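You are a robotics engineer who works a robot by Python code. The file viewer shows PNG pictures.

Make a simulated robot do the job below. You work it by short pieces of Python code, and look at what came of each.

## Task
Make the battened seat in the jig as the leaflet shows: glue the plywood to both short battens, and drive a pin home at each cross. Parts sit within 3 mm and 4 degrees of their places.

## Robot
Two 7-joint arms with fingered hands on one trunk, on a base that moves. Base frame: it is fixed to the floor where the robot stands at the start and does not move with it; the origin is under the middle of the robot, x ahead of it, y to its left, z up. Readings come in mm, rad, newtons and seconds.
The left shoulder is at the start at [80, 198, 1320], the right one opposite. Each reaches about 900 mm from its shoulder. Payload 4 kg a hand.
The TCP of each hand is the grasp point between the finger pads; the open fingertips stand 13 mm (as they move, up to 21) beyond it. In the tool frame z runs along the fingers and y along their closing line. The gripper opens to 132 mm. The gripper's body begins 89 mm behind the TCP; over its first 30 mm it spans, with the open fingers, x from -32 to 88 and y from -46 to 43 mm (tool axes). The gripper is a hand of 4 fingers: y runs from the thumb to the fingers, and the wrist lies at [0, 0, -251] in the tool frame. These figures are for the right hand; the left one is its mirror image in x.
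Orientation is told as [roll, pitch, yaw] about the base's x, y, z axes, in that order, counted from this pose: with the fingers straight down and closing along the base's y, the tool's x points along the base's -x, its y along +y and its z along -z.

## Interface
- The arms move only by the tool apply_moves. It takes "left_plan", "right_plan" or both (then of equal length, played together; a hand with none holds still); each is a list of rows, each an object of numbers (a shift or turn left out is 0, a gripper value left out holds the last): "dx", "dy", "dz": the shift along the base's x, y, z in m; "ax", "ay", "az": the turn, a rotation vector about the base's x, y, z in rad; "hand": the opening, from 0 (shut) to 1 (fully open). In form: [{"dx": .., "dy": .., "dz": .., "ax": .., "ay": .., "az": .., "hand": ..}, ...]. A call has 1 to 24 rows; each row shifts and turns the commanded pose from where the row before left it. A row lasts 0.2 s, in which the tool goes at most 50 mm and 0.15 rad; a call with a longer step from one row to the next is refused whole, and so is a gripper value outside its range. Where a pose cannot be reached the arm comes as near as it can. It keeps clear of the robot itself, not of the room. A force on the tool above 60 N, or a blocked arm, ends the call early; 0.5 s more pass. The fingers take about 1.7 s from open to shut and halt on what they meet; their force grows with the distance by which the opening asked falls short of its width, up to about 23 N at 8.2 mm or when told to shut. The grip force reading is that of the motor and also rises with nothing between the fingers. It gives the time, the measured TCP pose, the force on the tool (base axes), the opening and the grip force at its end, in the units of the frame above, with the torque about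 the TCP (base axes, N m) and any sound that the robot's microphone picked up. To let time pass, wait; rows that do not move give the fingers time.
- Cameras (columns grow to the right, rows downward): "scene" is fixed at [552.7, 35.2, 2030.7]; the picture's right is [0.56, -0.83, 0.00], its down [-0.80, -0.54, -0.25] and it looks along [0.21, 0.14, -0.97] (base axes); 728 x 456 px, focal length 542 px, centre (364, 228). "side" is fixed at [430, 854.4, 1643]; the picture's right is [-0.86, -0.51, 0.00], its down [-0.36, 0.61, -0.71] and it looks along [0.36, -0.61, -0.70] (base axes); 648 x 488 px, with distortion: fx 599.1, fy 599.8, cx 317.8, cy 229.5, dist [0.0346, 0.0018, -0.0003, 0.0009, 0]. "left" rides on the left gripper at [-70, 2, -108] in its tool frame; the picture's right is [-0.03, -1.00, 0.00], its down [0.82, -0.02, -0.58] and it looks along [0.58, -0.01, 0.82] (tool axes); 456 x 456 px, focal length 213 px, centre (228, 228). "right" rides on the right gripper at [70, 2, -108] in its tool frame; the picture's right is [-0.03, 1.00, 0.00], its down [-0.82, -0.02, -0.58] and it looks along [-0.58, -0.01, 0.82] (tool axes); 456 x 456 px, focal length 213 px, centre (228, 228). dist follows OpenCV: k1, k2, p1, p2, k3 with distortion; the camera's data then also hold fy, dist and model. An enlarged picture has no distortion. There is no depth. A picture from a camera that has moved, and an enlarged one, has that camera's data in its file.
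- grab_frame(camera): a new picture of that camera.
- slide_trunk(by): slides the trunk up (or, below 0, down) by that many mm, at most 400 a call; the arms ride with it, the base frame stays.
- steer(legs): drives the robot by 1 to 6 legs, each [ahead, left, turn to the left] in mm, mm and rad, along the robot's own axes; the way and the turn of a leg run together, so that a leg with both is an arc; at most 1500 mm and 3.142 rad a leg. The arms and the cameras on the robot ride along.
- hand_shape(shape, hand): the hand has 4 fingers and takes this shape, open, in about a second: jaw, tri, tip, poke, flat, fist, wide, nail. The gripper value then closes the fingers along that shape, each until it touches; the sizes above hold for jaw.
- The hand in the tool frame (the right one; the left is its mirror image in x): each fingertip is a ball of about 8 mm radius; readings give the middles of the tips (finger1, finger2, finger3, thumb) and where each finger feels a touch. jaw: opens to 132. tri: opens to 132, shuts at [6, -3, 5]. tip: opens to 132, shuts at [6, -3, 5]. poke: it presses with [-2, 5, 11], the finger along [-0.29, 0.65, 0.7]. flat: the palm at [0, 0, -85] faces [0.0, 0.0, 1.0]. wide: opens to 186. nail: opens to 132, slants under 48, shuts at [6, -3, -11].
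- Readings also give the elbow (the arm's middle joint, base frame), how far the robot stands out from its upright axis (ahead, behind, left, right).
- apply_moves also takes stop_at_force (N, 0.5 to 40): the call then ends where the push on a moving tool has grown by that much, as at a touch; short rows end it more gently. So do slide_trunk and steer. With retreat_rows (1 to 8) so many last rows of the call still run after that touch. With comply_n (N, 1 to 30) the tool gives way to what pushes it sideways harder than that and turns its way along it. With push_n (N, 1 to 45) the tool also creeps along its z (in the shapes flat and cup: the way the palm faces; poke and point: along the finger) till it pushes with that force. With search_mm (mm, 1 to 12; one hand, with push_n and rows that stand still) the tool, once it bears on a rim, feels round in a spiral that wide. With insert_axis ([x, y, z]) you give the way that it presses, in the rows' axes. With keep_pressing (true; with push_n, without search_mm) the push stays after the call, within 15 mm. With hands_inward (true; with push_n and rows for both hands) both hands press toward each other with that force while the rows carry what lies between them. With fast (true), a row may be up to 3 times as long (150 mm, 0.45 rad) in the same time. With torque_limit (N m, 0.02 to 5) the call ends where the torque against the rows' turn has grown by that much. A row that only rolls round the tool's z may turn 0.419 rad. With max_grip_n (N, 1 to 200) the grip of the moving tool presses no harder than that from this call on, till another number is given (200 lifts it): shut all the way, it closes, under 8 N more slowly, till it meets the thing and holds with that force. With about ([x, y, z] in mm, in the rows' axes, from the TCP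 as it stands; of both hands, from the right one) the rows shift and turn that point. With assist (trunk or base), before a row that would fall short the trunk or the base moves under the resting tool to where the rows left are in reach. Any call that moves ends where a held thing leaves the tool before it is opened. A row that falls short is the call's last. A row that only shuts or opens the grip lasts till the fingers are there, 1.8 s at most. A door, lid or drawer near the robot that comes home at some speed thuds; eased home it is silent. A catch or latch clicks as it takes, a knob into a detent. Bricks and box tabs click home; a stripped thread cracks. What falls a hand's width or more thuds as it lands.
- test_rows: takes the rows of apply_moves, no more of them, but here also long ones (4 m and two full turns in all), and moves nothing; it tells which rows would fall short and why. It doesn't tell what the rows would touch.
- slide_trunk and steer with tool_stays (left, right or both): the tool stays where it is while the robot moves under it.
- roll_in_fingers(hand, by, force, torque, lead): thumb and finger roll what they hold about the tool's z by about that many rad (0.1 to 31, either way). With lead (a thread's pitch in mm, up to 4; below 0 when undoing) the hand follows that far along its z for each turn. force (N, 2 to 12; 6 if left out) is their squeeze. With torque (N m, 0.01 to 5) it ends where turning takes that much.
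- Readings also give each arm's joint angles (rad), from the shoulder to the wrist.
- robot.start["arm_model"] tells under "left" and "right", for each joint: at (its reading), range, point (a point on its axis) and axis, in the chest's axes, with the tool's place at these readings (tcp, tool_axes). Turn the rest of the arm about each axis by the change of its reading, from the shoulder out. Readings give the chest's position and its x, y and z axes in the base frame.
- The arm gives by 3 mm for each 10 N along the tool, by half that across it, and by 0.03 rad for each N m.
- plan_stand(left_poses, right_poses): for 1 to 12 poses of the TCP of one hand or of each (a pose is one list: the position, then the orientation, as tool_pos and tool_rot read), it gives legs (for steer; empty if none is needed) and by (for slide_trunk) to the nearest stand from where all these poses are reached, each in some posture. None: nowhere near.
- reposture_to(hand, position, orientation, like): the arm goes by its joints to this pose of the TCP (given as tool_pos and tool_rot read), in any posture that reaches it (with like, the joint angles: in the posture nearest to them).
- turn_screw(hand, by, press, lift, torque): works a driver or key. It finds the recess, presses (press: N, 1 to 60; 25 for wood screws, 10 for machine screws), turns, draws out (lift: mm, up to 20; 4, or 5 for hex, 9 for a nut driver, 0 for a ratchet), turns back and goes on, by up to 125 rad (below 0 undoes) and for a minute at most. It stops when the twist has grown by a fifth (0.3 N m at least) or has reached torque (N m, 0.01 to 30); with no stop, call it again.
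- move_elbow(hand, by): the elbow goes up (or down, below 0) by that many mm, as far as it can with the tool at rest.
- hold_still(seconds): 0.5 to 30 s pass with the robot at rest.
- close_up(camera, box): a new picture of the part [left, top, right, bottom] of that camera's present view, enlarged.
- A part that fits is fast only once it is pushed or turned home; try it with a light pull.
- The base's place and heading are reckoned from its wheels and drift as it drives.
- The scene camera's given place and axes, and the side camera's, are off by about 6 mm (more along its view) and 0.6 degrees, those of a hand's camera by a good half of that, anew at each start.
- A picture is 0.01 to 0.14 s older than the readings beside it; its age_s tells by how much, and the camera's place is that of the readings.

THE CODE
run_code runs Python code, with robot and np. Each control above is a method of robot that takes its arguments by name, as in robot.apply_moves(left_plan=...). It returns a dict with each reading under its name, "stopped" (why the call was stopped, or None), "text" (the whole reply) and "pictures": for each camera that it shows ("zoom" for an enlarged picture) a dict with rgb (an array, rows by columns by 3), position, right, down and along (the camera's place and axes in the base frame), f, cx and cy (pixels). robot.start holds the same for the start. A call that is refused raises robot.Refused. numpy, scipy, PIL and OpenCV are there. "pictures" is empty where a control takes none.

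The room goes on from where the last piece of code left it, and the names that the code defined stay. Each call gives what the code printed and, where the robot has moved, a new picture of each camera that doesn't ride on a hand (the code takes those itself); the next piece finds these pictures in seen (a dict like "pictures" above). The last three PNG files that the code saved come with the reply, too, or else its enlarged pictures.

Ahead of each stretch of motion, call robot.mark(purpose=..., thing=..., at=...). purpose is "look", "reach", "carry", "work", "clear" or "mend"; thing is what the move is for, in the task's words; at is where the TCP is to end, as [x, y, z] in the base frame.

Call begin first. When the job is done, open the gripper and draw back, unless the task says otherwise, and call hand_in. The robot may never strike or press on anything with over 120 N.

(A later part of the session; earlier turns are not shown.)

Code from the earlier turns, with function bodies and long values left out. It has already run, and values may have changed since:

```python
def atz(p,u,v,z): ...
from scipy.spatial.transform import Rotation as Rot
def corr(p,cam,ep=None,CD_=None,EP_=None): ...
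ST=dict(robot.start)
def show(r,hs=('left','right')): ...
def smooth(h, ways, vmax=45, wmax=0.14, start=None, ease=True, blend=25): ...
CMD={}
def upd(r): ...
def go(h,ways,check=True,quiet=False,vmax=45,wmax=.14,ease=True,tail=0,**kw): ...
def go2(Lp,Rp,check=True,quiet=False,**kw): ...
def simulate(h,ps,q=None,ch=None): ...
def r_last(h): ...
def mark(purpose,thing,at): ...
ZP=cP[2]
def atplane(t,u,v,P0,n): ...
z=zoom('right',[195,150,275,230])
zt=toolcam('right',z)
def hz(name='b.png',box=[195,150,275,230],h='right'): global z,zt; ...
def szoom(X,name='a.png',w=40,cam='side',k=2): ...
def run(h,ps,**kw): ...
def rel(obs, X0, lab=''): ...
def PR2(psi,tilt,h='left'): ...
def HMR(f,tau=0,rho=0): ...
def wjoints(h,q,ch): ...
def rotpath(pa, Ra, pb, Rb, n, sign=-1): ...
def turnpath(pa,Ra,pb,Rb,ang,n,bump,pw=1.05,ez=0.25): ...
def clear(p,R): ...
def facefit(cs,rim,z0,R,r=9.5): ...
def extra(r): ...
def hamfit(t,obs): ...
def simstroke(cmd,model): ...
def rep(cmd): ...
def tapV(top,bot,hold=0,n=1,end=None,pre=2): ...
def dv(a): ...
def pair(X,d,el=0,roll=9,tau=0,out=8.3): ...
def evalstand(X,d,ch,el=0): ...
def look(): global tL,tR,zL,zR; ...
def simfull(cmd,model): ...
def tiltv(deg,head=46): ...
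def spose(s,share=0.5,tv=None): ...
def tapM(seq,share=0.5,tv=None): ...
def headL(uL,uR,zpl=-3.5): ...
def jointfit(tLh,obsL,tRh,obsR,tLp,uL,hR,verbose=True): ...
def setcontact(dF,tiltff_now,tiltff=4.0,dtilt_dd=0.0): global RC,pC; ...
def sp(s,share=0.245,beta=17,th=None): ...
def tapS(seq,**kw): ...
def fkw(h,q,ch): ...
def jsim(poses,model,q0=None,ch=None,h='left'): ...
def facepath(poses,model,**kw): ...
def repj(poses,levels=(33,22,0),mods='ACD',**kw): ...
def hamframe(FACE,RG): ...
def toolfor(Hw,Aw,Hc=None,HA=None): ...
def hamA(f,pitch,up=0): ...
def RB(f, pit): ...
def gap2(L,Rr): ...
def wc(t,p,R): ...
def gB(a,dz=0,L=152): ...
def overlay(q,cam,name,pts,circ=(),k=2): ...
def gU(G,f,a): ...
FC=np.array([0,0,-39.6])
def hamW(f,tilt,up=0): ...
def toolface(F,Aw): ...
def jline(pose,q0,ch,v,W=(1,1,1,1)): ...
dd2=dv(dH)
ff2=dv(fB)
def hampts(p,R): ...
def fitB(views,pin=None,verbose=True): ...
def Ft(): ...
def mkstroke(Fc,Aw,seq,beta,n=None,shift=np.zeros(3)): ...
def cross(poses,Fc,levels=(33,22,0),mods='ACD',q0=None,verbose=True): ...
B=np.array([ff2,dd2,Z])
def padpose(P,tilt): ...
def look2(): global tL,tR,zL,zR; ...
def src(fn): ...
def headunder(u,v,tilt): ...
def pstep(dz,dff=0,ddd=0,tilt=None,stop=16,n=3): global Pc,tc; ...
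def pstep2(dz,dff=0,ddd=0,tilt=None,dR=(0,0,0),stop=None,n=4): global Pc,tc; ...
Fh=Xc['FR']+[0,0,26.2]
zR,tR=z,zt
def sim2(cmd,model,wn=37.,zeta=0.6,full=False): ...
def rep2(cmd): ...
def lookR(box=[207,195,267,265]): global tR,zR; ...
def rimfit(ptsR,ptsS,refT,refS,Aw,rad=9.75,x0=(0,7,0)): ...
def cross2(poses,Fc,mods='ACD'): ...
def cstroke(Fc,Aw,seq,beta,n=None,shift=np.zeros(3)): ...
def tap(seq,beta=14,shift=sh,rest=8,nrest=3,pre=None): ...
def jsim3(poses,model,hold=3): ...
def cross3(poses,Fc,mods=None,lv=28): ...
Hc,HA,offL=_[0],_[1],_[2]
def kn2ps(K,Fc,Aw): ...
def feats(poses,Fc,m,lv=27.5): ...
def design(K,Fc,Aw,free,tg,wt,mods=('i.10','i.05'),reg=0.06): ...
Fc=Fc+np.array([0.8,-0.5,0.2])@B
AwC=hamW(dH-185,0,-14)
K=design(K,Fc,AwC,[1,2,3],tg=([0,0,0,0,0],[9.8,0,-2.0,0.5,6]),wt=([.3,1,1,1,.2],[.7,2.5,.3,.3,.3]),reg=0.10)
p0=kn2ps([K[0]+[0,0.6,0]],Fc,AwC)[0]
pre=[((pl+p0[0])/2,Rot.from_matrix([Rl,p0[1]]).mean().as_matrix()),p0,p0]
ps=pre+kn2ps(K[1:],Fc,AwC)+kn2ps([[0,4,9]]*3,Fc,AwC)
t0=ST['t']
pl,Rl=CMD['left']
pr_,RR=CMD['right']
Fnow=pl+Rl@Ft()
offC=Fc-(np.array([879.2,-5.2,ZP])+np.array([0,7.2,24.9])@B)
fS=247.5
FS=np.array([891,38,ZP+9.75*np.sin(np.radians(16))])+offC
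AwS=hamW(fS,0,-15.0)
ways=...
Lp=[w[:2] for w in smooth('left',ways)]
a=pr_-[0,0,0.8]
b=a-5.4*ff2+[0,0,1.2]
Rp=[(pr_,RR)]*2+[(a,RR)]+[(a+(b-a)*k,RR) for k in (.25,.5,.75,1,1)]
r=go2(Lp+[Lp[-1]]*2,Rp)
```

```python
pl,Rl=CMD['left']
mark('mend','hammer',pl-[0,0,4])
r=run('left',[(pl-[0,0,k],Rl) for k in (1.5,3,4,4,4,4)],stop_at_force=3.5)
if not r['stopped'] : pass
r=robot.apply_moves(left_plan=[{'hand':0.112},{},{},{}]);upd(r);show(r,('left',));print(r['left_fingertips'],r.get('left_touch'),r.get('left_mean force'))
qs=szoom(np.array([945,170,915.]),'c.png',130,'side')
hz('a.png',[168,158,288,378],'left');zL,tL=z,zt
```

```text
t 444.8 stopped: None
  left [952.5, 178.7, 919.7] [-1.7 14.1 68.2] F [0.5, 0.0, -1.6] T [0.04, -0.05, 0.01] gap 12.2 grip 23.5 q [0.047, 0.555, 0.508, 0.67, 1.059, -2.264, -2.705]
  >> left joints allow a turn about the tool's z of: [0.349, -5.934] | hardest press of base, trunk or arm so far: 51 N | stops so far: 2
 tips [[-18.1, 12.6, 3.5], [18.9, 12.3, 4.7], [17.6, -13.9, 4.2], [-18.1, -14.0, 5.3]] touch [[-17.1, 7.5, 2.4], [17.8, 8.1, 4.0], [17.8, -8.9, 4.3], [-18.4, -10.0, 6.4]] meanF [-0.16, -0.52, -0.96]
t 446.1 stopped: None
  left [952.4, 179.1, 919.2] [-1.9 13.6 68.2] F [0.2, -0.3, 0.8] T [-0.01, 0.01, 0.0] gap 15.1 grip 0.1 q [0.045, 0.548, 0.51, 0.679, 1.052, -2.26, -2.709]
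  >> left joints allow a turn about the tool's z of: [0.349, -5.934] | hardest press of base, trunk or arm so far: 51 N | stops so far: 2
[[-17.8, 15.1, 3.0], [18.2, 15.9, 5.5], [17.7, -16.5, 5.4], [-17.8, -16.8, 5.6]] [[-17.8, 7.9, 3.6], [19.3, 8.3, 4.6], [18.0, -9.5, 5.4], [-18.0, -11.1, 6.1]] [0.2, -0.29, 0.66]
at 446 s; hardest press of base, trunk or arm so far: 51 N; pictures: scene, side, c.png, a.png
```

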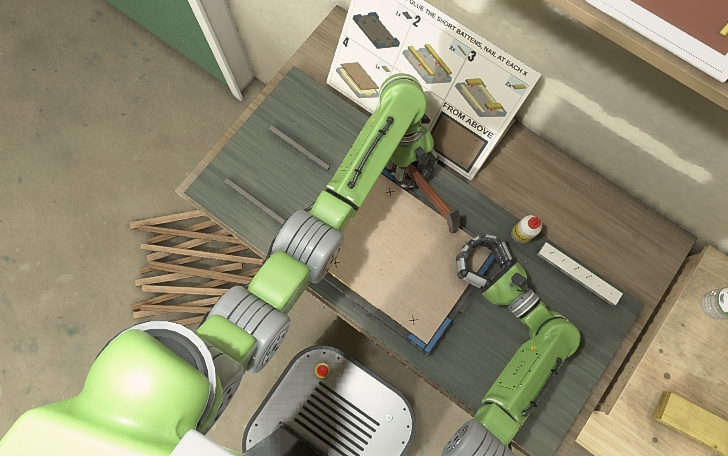

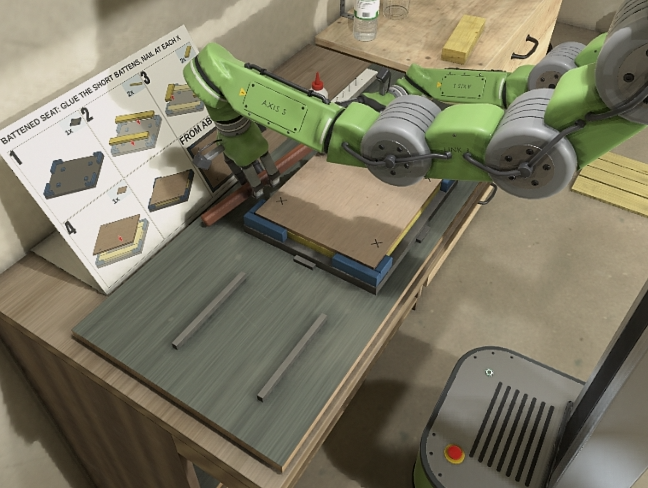

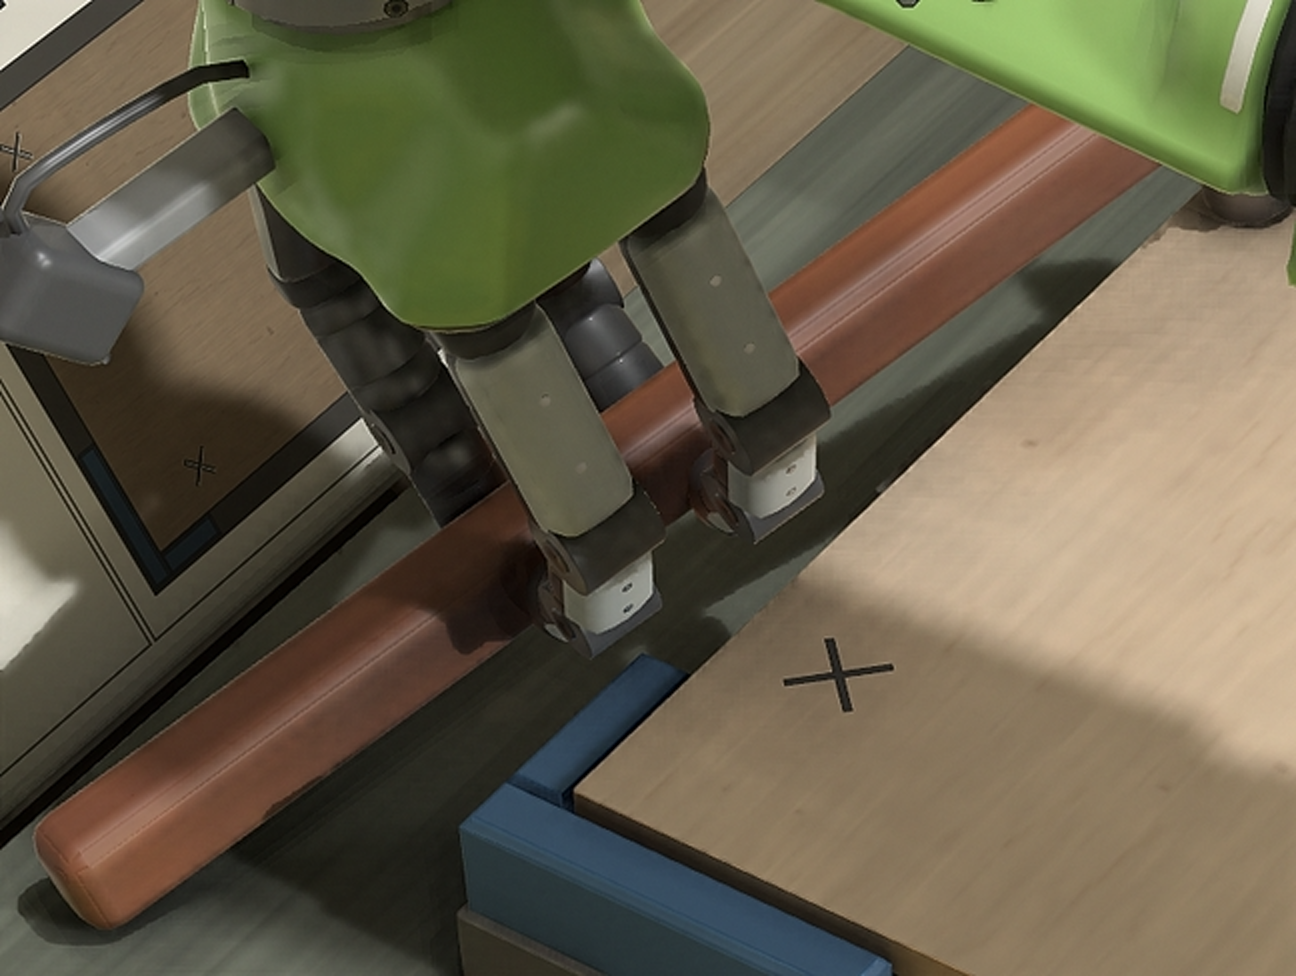

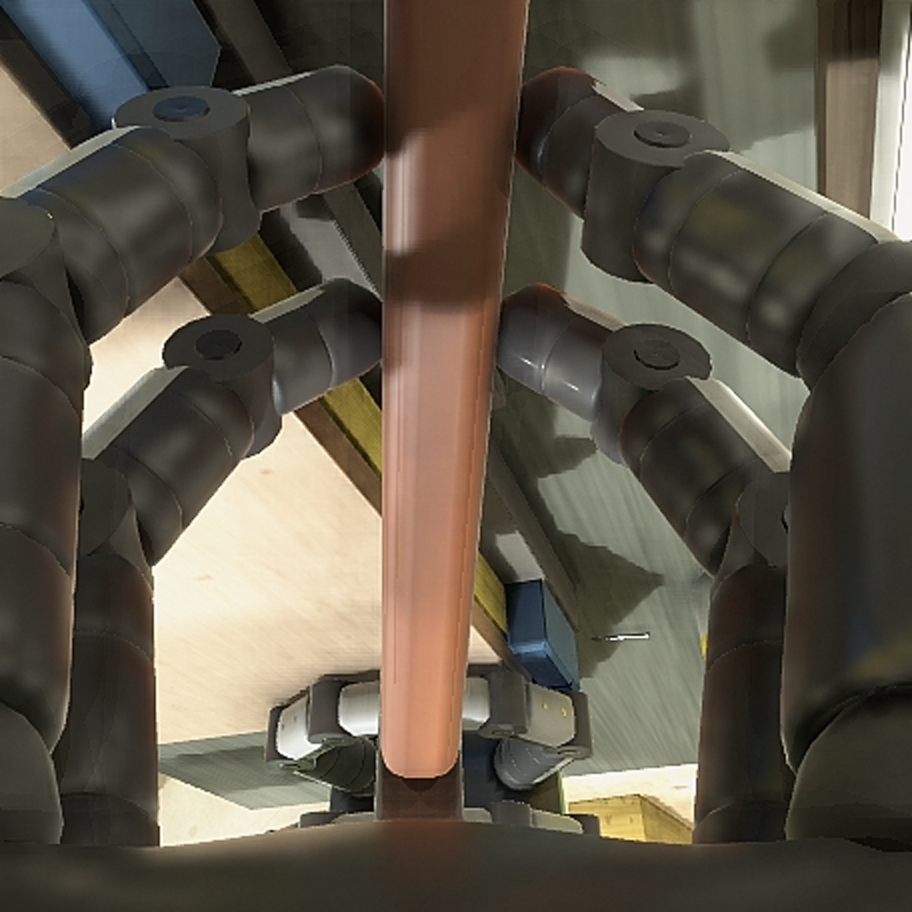

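```python
pl,Rl=CMD['left']
def Ainh(alpha):   # hammer axes in the left tool frame, head-up by alpha
    a=np.radians(alpha);x=np.array([np.cos(a),0,-np.sin(a)]);zz=np.array([-np.sin(a),0,-np.cos(a)]);return np.array([x,np.cross(zz,x),zz]).T
e=Rl@HA[:,0];fH=np.degrees(np.arctan2(e[1],e[0]));print('heading',fH,'tilt now by model',np.degrees(np.arcsin(e[2])))
Aw=hamW(fH,0,-16.1);G=pl+Rl@np.array([0,-0.6,4.8])      # point of the handle's axis at L=145
Hw=G+145*Aw[:,0];print('face',(Hw+Aw@FC-offC).round(1),'tail bottom',(Hw+Aw@[-267,0,-10.25]-offC).round(1))
Rn=Aw@Ainh(7.0).T;pn=Hw-213*Aw[:,0]-Rn@np.array([-18,0,4.8]);print(pn.round(1),(pn+Rn@[-18,-31,-12]-offC).round(),(pn+Rn@[18,-31,-12]-offC).round(),(pn+Rn@[-18,-19,5]-offC).round())
mark('reach','hammer',pn)
r=robot.apply_moves(left_plan=[{'hand':0.16}]);upd(r)
r=go('left',[(pn,Rn,0.16)],vmax=14,tail=1,stop_at_force=None) if 0 else go('left',[(pn,Rn,0.16)],vmax=14,tail=2)
print(r.get('left_touch'))
qs=szoom(np.array([955,200,905.]),'c.png',110,'side')
hz('a.png',[168,158,288,378],'left');zL,tL=z,zt
```

```text
heading -112.49999999999997 tilt now by model 14.999999999999996
face [891.9  37.7 913. ] tail bottom [993.2 282.2 867.2]
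[973.3 219.7 901.4] [1004.  227.  909.] [990. 195. 914.] [992. 230. 892.]
t 448.6 stopped: None
  left [970.9, 222.2, 903.8] [ 0.4  9.2 67.3] F [-0.9, 0.0, 0.1] T [0.01, 0.0, -0.01] gap 21.2 grip 0.0 q [0.08, 0.714, 0.33, 0.607, 0.881, -2.14, -2.866]
  >> left joints allow a turn about the tool's z of: [0.175, -5.934] | hardest press of base, trunk or arm so far: 51 N | stops so far: 2
  cmd [973.3 219.7 901.4] read-cmd [-5.5 -0.6  2.4] cam-cmd [-4.3 -2.7  0.9] [ 0.05  0.29 -0.  ] meanF [0.24, 0.24, -0.2]
None
at 449 s; hardest press of base, trunk or arm so far: 51 N; pictures: scene, side, c.png, a.png
```

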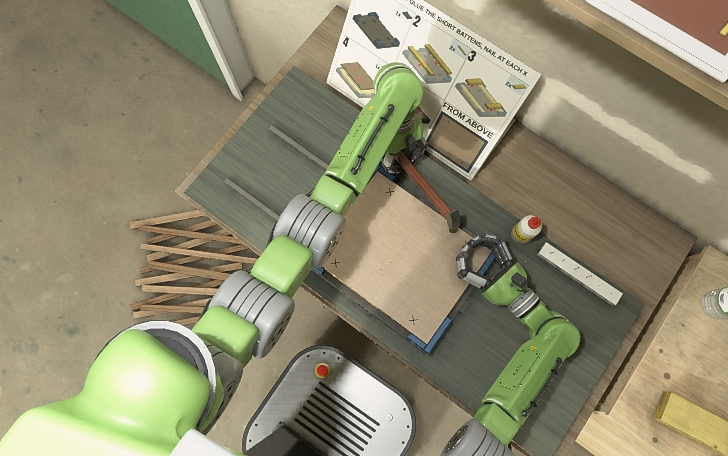

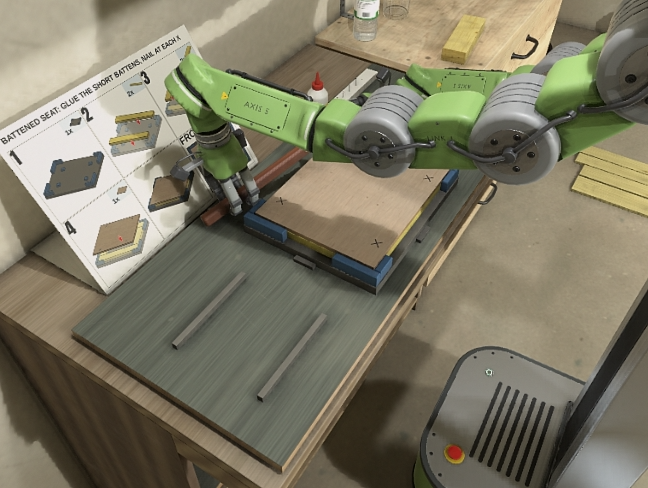

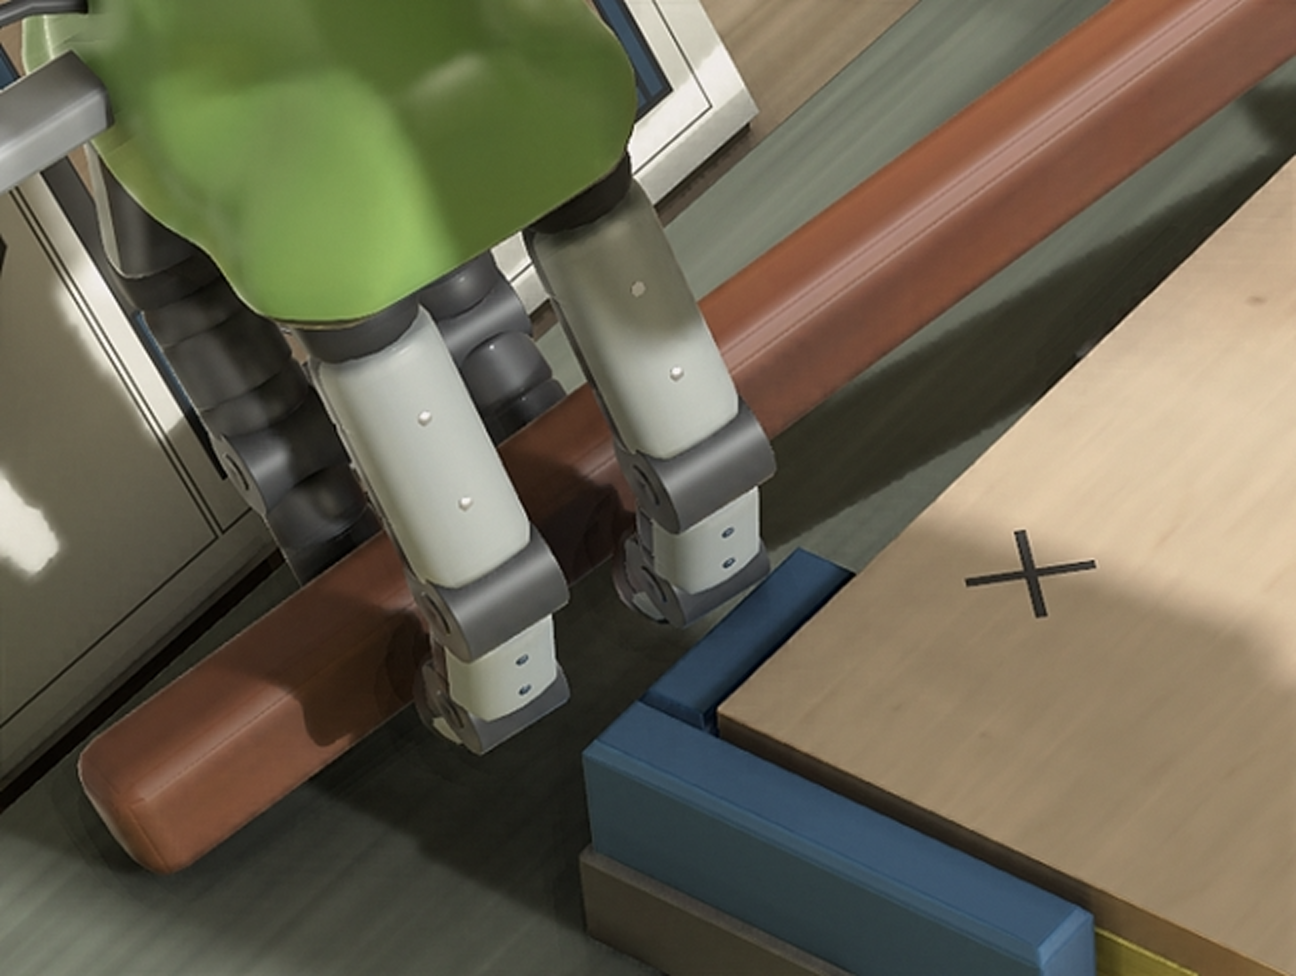

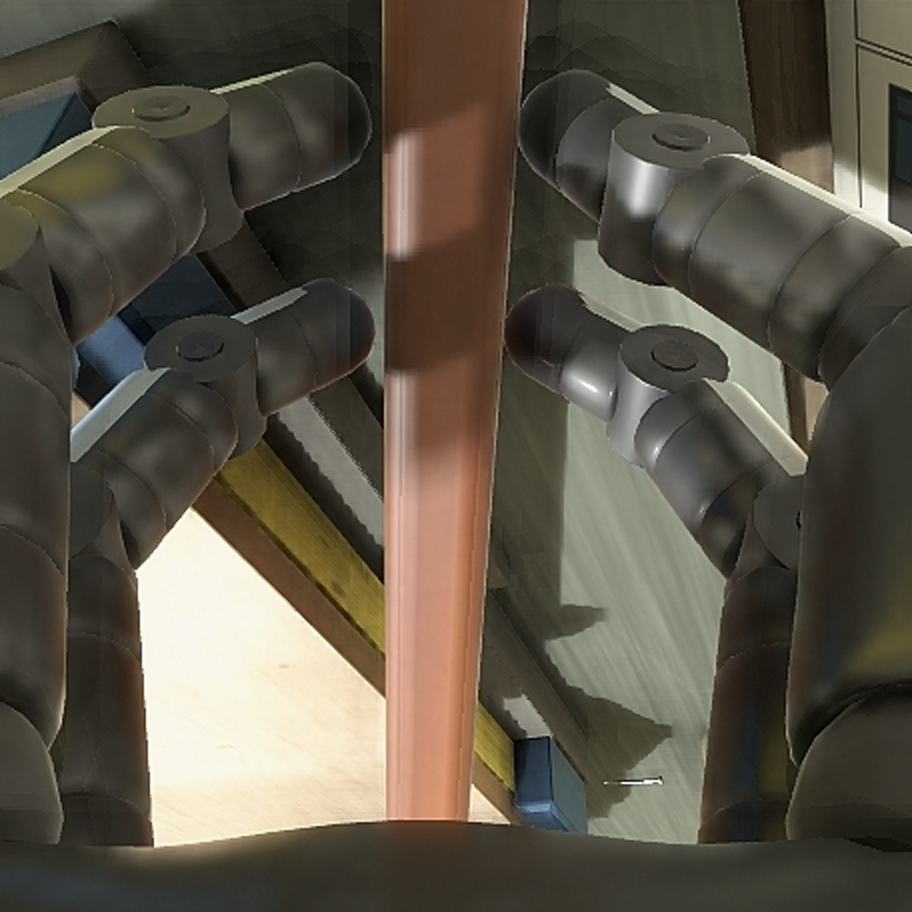

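```python
r=robot.apply_moves(left_plan=[{'hand':0.0},{},{}],max_grip_n=200);upd(r);show(r,('left',));print(r['left_fingertips'],r.get('left_touch'),r.get('left_mean force'))
LP=213.;PIV=np.array([-18,0,4.8])
HA=Ainh(3.4);Hc=PIV+LP*HA[:,0]
def swingpose(Fhit,f,tau,dal,alpha=3.4):
    """hand pose such that the hammer, falling by dal degrees about the rear pair, has its face centre at Fhit with tilt tau"""
    Aw=hamW(f,0,-tau);piv=Fhit-Aw@(np.array([LP,0,0])+FC);As=hamW(f,0,-(tau+dal));R=As@Ainh(alpha).T
    return (piv-R@PIV,R),piv,As
Fhit=np.array([879.2,-5.2,ZP])+np.array([0,8.7,24.2])@B+offC*[1,1,0]+[0,0,-1.0]
for f in (248,250,252):
    (p,R),piv,As=swingpose(Fhit,f,16,10.8)
    Q,E,M=simulate('left',smooth('left',[(p,R)]));print(f,p.round(1),Q[-1].round(2),E.max().round(1),'inner DIPs',(p+R@[-18,27,-12]-offC).round(),(p+R@[18,27,-12]-offC).round(),'ball',(p+R@[-18,14,5]-offC).round(),'tail',(piv+As@[-54,0,-10]-offC).round())
```

```text
t 449.9 stopped: None
  left [971.0, 222.0, 903.8] [ 0.3  9.2 67.3] F [-0.6, -0.1, 0.2] T [0.06, -0.02, 0.0] gap 14.3 grip 23.0 q [0.08, 0.712, 0.332, 0.609, 0.881, -2.14, -2.866]
  >> left joints allow a turn about the tool's z of: [0.175, -5.934] | hardest press of base, trunk or arm so far: 51 N | stops so far: 2
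[[-18.0, 13.7, 4.7], [18.2, 13.7, 4.8], [17.5, -13.4, 3.7], [-18.5, -13.0, 4.1]] [[-18.2, 9.4, 4.4], [18.2, 9.9, 3.6], [18.2, -8.2, 3.5], [-18.8, -8.4, 5.2]] [0.21, -0.22, 0.35]
248 [962.  188.2 927.6] [ 0.12  0.87  0.27  0.42  1.13 -2.18 -2.86] 0.0 inner DIPs [940. 220. 930.] [927. 189. 944.] ball [949. 208. 914.] tail [978. 244. 881.]
250 [955.5 190.8 927.6] [ 0.13  0.77  0.35  0.47  1.16 -2.23 -2.79] 0.0 inner DIPs [932. 221. 930.] [921. 190. 944.] ball [942. 211. 914.] tail [970. 247. 881.]
252 [948.9 193.  927.6] [ 0.14  0.7   0.42  0.51  1.19 -2.26 -2.73] 0.0 inner DIPs [924. 223. 930.] [914. 192. 944.] ball [935. 213. 914.] tail [961. 250. 881.]
at 450 s; hardest press of base, trunk or arm so far: 51 N; pictures: scene, side
```

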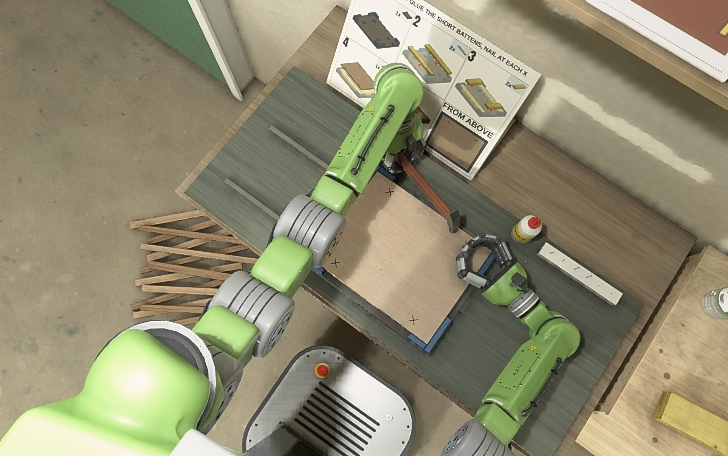

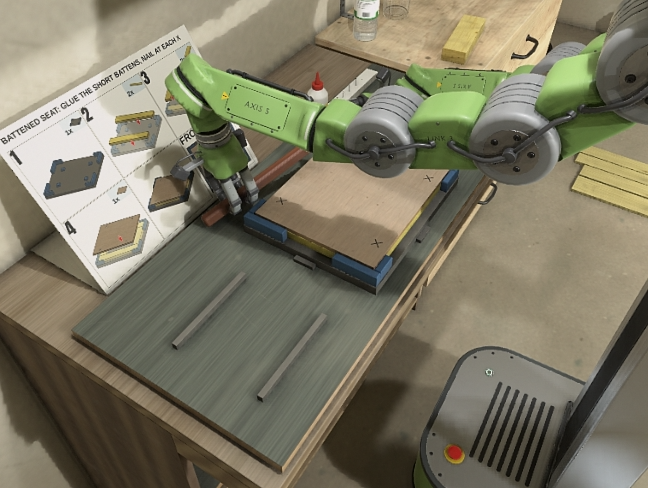

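```python
fW=251.;tauW=16.;dal=10.8
(p,R),piv,As=swingpose(Fhit+6*dd2,fW,tauW,dal)
pl,Rl=CMD['left'];pr_,RR=CMD['right']
mid=Rot.from_matrix([Rl,R]).mean().as_matrix()
Lp=[w[:2] for w in smooth('left',[(pl+[2,0,22],mid,None,8),(p+10*dd2+[2,0,3],R,None,12),(p,R,None,8)],wmax=.05)];print(len(Lp))
for a,b in Lp: print((a+b@Ft()-offC).round(),(a+b@(Hc+HA@[-267,0,-10])-offC).round(),(a+b@[-18,27,-12]-offC).round())
a=pr_+[0,0,4];b=a+5.2*ff2-0.8*dd2;c=b-[0,0,3.0];d=c-[0,0,1.6]-1.0*ff2
Rp=[(a,RR),(a,RR),((a+b)/2,RR),(b,RR),(b,RR),(c,RR),(c,RR),(d,RR),(d,RR),(d,RR),(d,RR),(d,RR)]
mark('carry','hammer',p)
r=go2(Lp+[Lp[-1]]*2,Rp)
lookR([202,175,272,265])
hz('a.png',[177,60,297,200],'right');t3=zt
qc=szoom(Fh+[0,10,45],'c.png',40,'scene')
```

```text
8
[893.  36. 907.] [994. 283. 873.] [951. 250. 912.]
[896.  36. 924.] [993. 282. 878.] [951. 250. 919.]
[898.  36. 940.] [993. 281. 882.] [952. 250. 925.]
[897.  33. 954.] [988. 277. 884.] [948. 247. 929.]
[894.  30. 966.] [980. 271. 884.] [941. 243. 931.]
[890.  26. 976.] [973. 264. 884.] [935. 238. 932.]
[887.  20. 976.] [969. 258. 882.] [931. 231. 931.]
[885.  16. 975.] [967. 254. 881.] [930. 228. 930.]
t 452.4 stopped: None
  left [952.4, 198.5, 928.5] [ 0.1 23.2 70.7] F [0.8, -0.7, -3.4] T [0.36, -0.13, 0.02] gap 14.8 grip 23.0 q [0.14, 0.689, 0.461, 0.485, 1.197, -2.286, -2.737]
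  right [880.1, -0.3, 943.5] [129.1  89.6  25. ] F [0.9, 0.4, 2.2] T [-0.03, -0.01, -0.01] gap 0.0 grip 5.2 q [0.147, -0.014, 0.681, 0.607, 2.157, -1.772, 0.243]
  >> left joints allow a turn about the tool's z of: [0.349, -5.934] | right joints allow a turn about the tool's z of: [2.967, -3.316] | hardest press of base, trunk or arm so far: 51 N | stops so far: 2
   left read-cmd [-4.2 -2.3  0.9] meanF [0.15, -0.04, -2.59] touch [[-18.0, 9.9, 3.2], [18.2, 10.5, 3.9], [17.9, -7.4, 3.6], [-18.8, -7.6, 4.2]]
   right read-cmd [-3.3 -0.8  2.3] meanF [0.41, 0.45, 1.5] touch [None, [-16.6, 0.3, -3.9], [-19.9, -0.3, -3.9], None]
at 452 s; hardest press of base, trunk or arm so far: 51 N; pictures: scene, side, b.png, a.png, c.png
```

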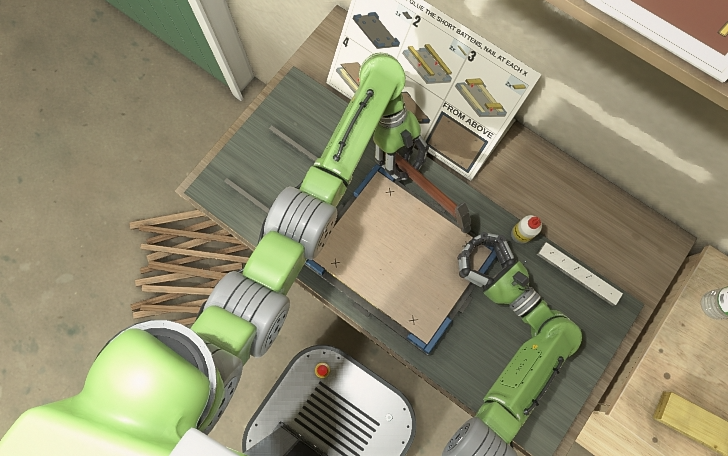

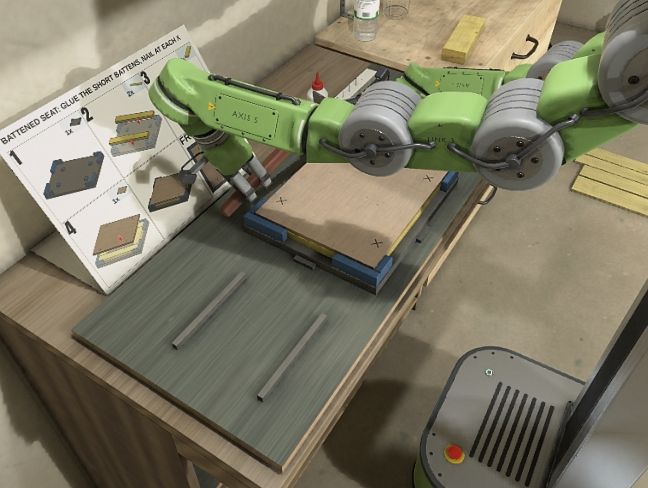

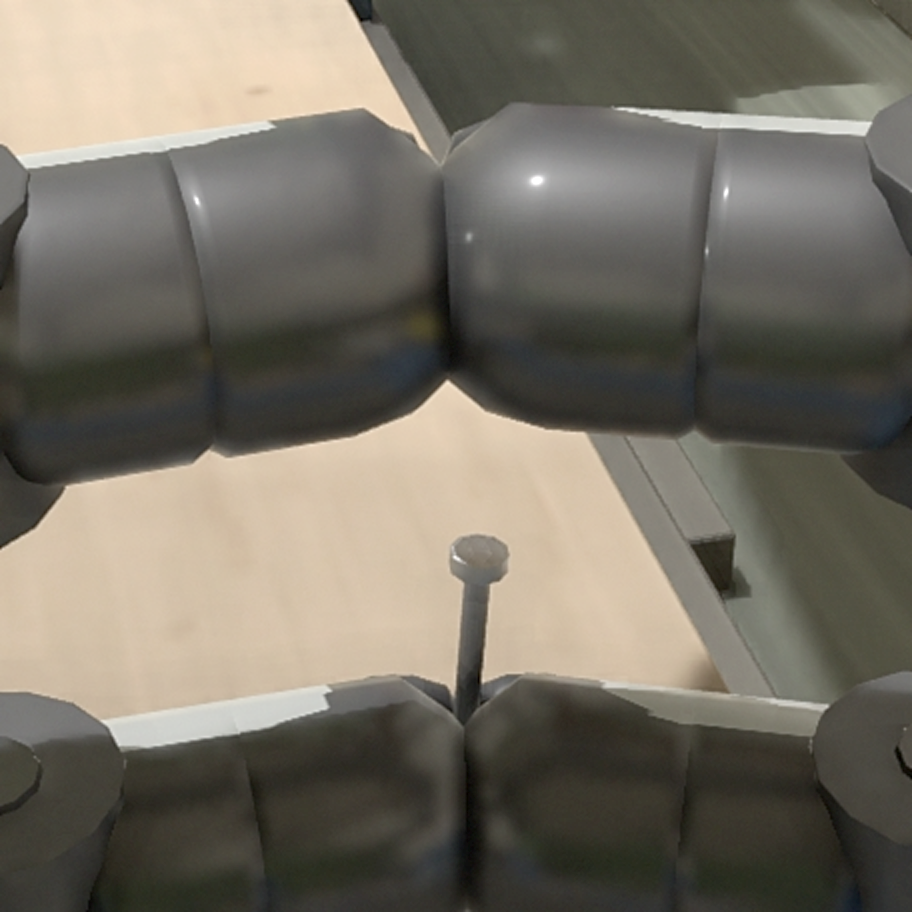

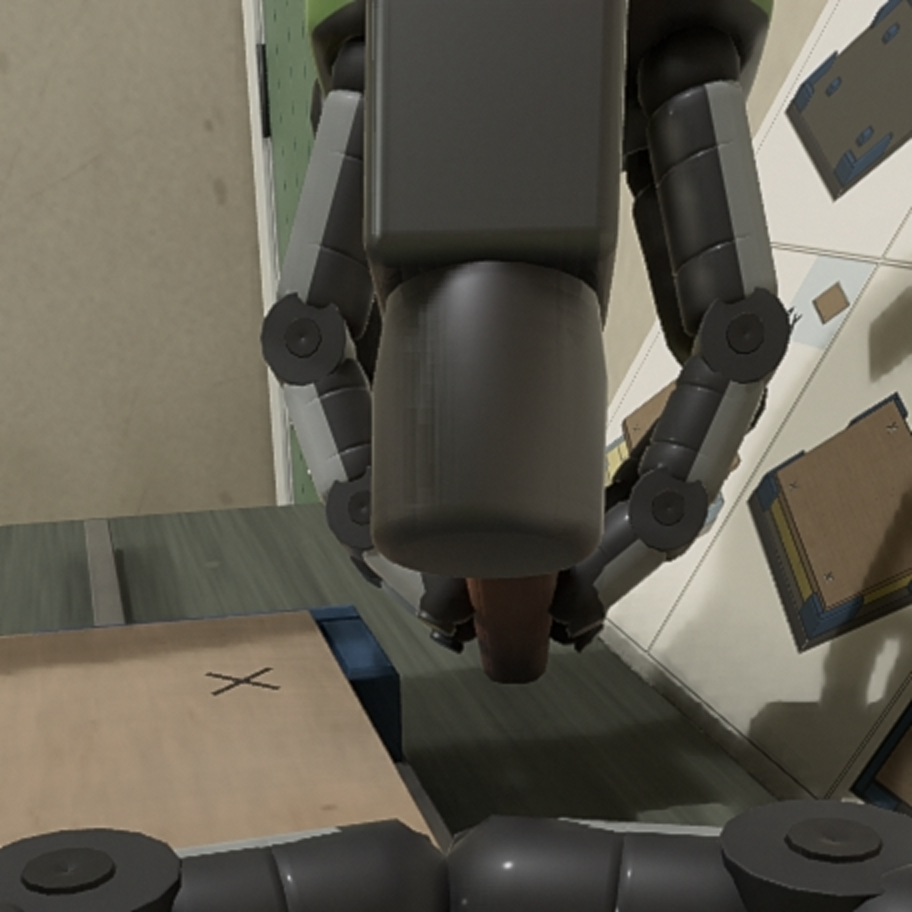

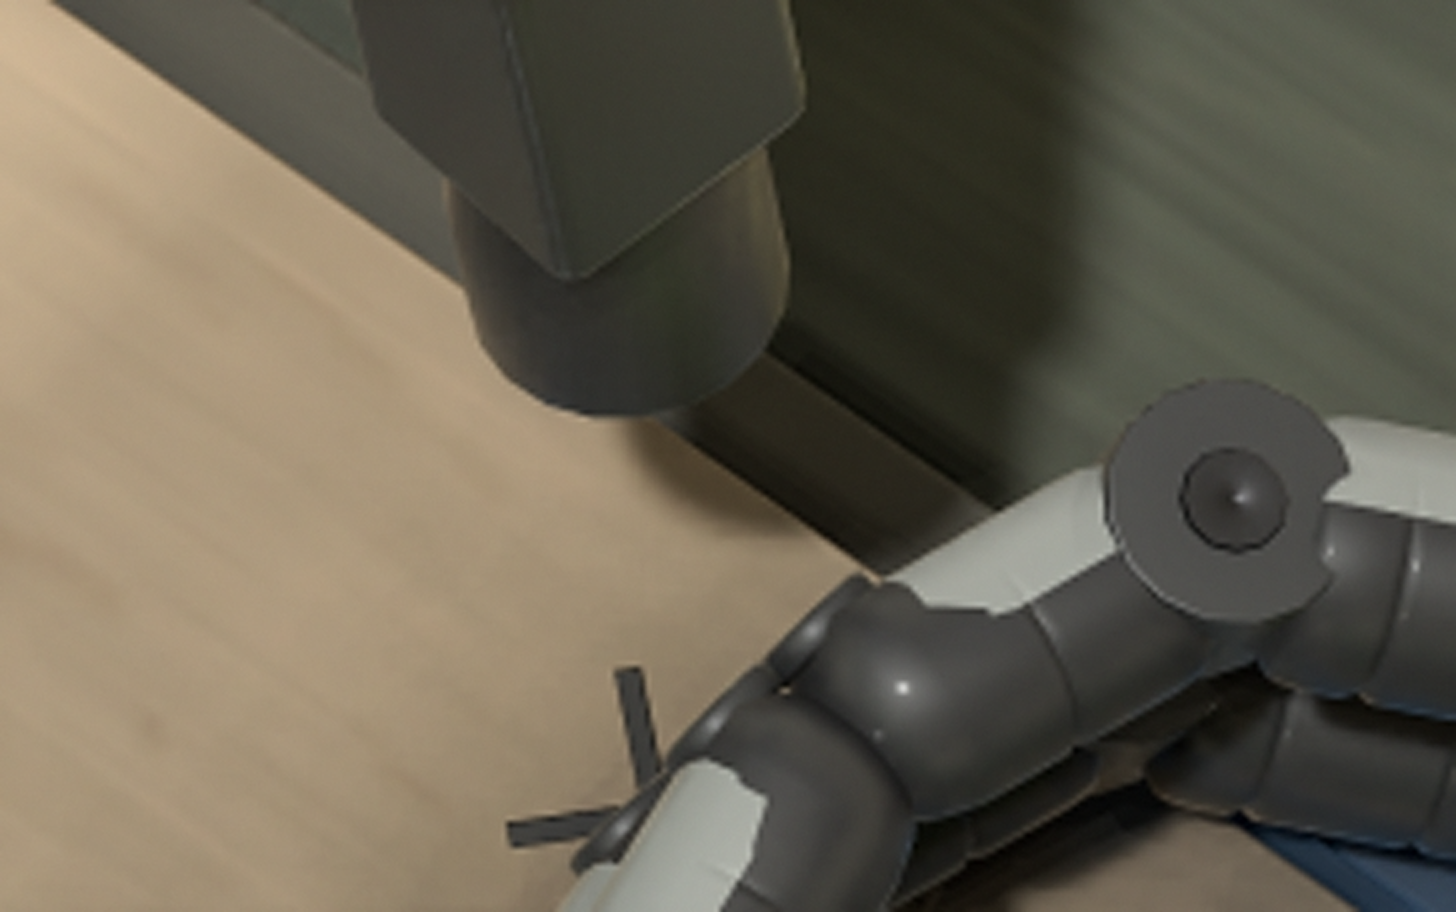

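```python
from scipy.optimize import minimize
def pjv(c,P):
    q=P-np.array(c['position']);zc=q@np.array(c['along']);return 2*np.c_[c['cx']+c['f']*(q@np.array(c['right']))/zc,c['cy']+c['f']*(q@np.array(c['down']))/zc]
SEAM=np.array([22.0,-0.4,-1.7])
def rimfit2(cR,ptsR,cS,ptsS,seamS,Aw,x0,rad=9.8,extraR=None):
    pr_,RR=CMD['right'];pr_=np.r_[pr_[:2],r_last('right')[0][2]]
    Xw=pr_+RR@SEAM;off=atz(cS,seamS[0]/2,seamS[1]/2,Xw[2])-Xw
    th=np.linspace(0,2*np.pi,1441);ring=(Aw@np.array([rad*np.cos(th),rad*np.sin(th),0*th])).T
    def f(x):
        Pw=pr_+RR@x+ring;a=pjv(cR,(Pw-pr_)@RR);b=pjv(cS,Pw+off)
        return np.r_[[np.linalg.norm(a-p,axis=1).min()/2 for p in ptsR],[np.linalg.norm(b-p,axis=1).min()/3 for p in ptsS]]
    x0=np.array(x0,float)
    s=minimize(lambda x:(f(x)**2).sum(),x0,method='Nelder-Mead',options=dict(xatol=.01,initial_simplex=x0+np.r_[np.zeros((1,3)),np.eye(3)]))
    print('face centre in right tool',s.x.round(2),'res',f(s.x).round(1),'off',off.round(1));return s.x,off
cC=corr(qc,'scene');pl,Rl=CMD['left'];pr_,RR=CMD['right']
print('model',(RR.T@(pl+Rl@Ft()-pr_)).round(1))
for dt in (-2,0,2):
    Fr,off=rimfit2(t3,[(373,540),(400,563),(440,574),(488,577),(540,574),(580,563),(602,545)],cC,[(478,335),(520,390),(580,413),(650,412),(720,388),(770,340)],(768,668),hamW(fW,0,-(tauW+dal+dt)),(33,3,20))
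    A=hamW(fW,0,-(tauW+dal+dt));P=np.array([Fr+RR.T@A@np.array([9.7,s*9.0,19.8]) for s in(-1,1)]);print('  square corners in R pic',pjv(t3,P).round(),'seen (372,250),(608,250)')
hd=atplane(tR,479/2,552/2,[0,0,-3.5],[0,0,1]);print('head',hd.round(2))
prz=np.r_[pr_[:2],r_last('right')[0][2]];cr=atz(cC,655/2,815/2,ZP);print('cross in right tool',(RR.T@(cr-off-prz)).round(1))
```

```text
model [35.6  5.4 19.5]
face centre in right tool [37.66  4.98 21.15] res [6.6 0.2 1.9 2.1 1.7 0.7 1.4 2.7 1.8 2.  1.9 0.1 1.7] off [-3.9  0.   0. ]
  square corners in R pic [[382. 262.]
 [613. 255.]] seen (372,250),(608,250)
face centre in right tool [37.92  4.84 20.99] res [4.9 0.2 1.4 1.4 1.2 0.6 2.3 2.8 2.2 2.1 1.8 0.2 1.7] off [-3.9  0.   0. ]
  square corners in R pic [[381. 258.]
 [612. 250.]] seen (372,250),(608,250)
face centre in right tool [38.26  4.77 20.79] res [3.8 0.7 1.3 1.  1.  0.1 2.1 2.2 2.1 2.  1.5 0.3 1.3] off [-3.9  0.   0. ]
  square corners in R pic [[381. 252.]
 [611. 245.]] seen (372,250),(608,250)
head [-3.99  1.75 -3.5 ]
cross in right tool [-30.    2.9  -1.8]
at 452 s; hardest press of base, trunk or arm so far: 51 N; pictures: none, as the robot has not moved
```

```python
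def arc(Fr,tilt0,f,Lp=LP,levels=(22.5,13.5,-3.0)):
    RR=CMD['right'][1];A0=RR.T@hamW(f,0,-tilt0);piv=Fr-A0@(np.array([Lp,0,0])+FC)
    T=np.linspace(tilt0,5,600);out=[]
    for t_ in T:
        A=RR.T@hamW(f,0,-t_);c=piv+A@(np.array([Lp,0,0])+FC);n=A[:,2];d=np.array([0,0,-1.]);d=d-n*(d@n);d/=np.linalg.norm(d);out.append(np.r_[c+9.75*d,c[1],t_])
    out=np.array(out)
    return np.array([[L]+[np.interp(-L,-out[:,0],out[:,i]) for i in (2,3,4)] for L in levels])
Fr=np.array([38.0,4.6,21.0])
for Lp_ in (195,213): print(Lp_,arc(Fr,tauW+dal+1,fW,Lp_).round(2))
```

```text
195 [[22.5   7.39  4.2  22.13]
 [13.5   5.82  4.08 19.61]
 [-3.    3.98  3.93 15.05]]
213 [[22.5   6.99  4.16 22.54]
 [13.5   5.2   4.02 20.22]
 [-3.    2.88  3.83 16.  ]]
at 452 s; hardest press of base, trunk or arm so far: 51 N; pictures: none, as the robot has not moved
```

```python
pl,Rl=CMD['left'];pr_,RR=CMD['right']
a=pr_+[0,0,3.5];b=a+3.9*ff2+1.3*dd2;c=b-[0,0,3.0];d=c-[0,0,1.3]-0.8*ff2;e=d-1.0*ff2
Rp=[(a,RR),(a,RR),((a+b)/2,RR),(b,RR),(b,RR),(c,RR),(c,RR),(d,RR),(d,RR),(e,RR),(e,RR),(e,RR),(e,RR)]
Lp=[(pl-5.4*dd2*k,Rl) for k in (.2,.4,.6,.8,1)]
mark('carry','pin',e)
r=go2(Lp,Rp)
lookR([202,175,272,265])
hz('a.png',[197,95,277,175],'right');t3=zt
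qc=szoom(Fh+[0,10,45],'c.png',40,'scene')
```

```text
t 455.2 stopped: None
  left [950.6, 196.3, 929.3] [ 0.1 23.2 70.7] F [0.1, 0.0, -2.9] T [0.35, -0.17, -0.02] gap 14.3 grip 22.9 q [0.133, 0.674, 0.478, 0.49, 1.203, -2.292, -2.724]
  right [883.8, -0.1, 942.8] [125.   89.5  20.8] F [1.0, -0.7, 5.1] T [-0.06, -0.03, -0.01] gap 0.0 grip 4.5 q [0.143, 0.002, 0.67, 0.599, 2.159, -1.768, 0.234]
  >> left joints allow a turn about the tool's z of: [0.349, -5.934] | right joints allow a turn about the tool's z of: [2.967, -3.316] | hardest press of base, trunk or arm so far: 51 N | stops so far: 2
   left read-cmd [-4.7  0.7  1.7] meanF [0.05, 0.09, -2.51] touch [[-18.6, 9.5, 4.5], [17.8, 10.2, 5.1], [18.4, -8.4, 5.2], [-17.7, -8.7, 4.6]]
   right read-cmd [-1.9 -1.4  2.4] meanF [0.84, -0.72, 4.52] touch [None, [-17.3, -0.4, -3.3], [-18.2, -0.1, -4.3], None]
at 455 s; hardest press of base, trunk or arm so far: 51 N; pictures: scene, side, b.png, a.png, c.png
```

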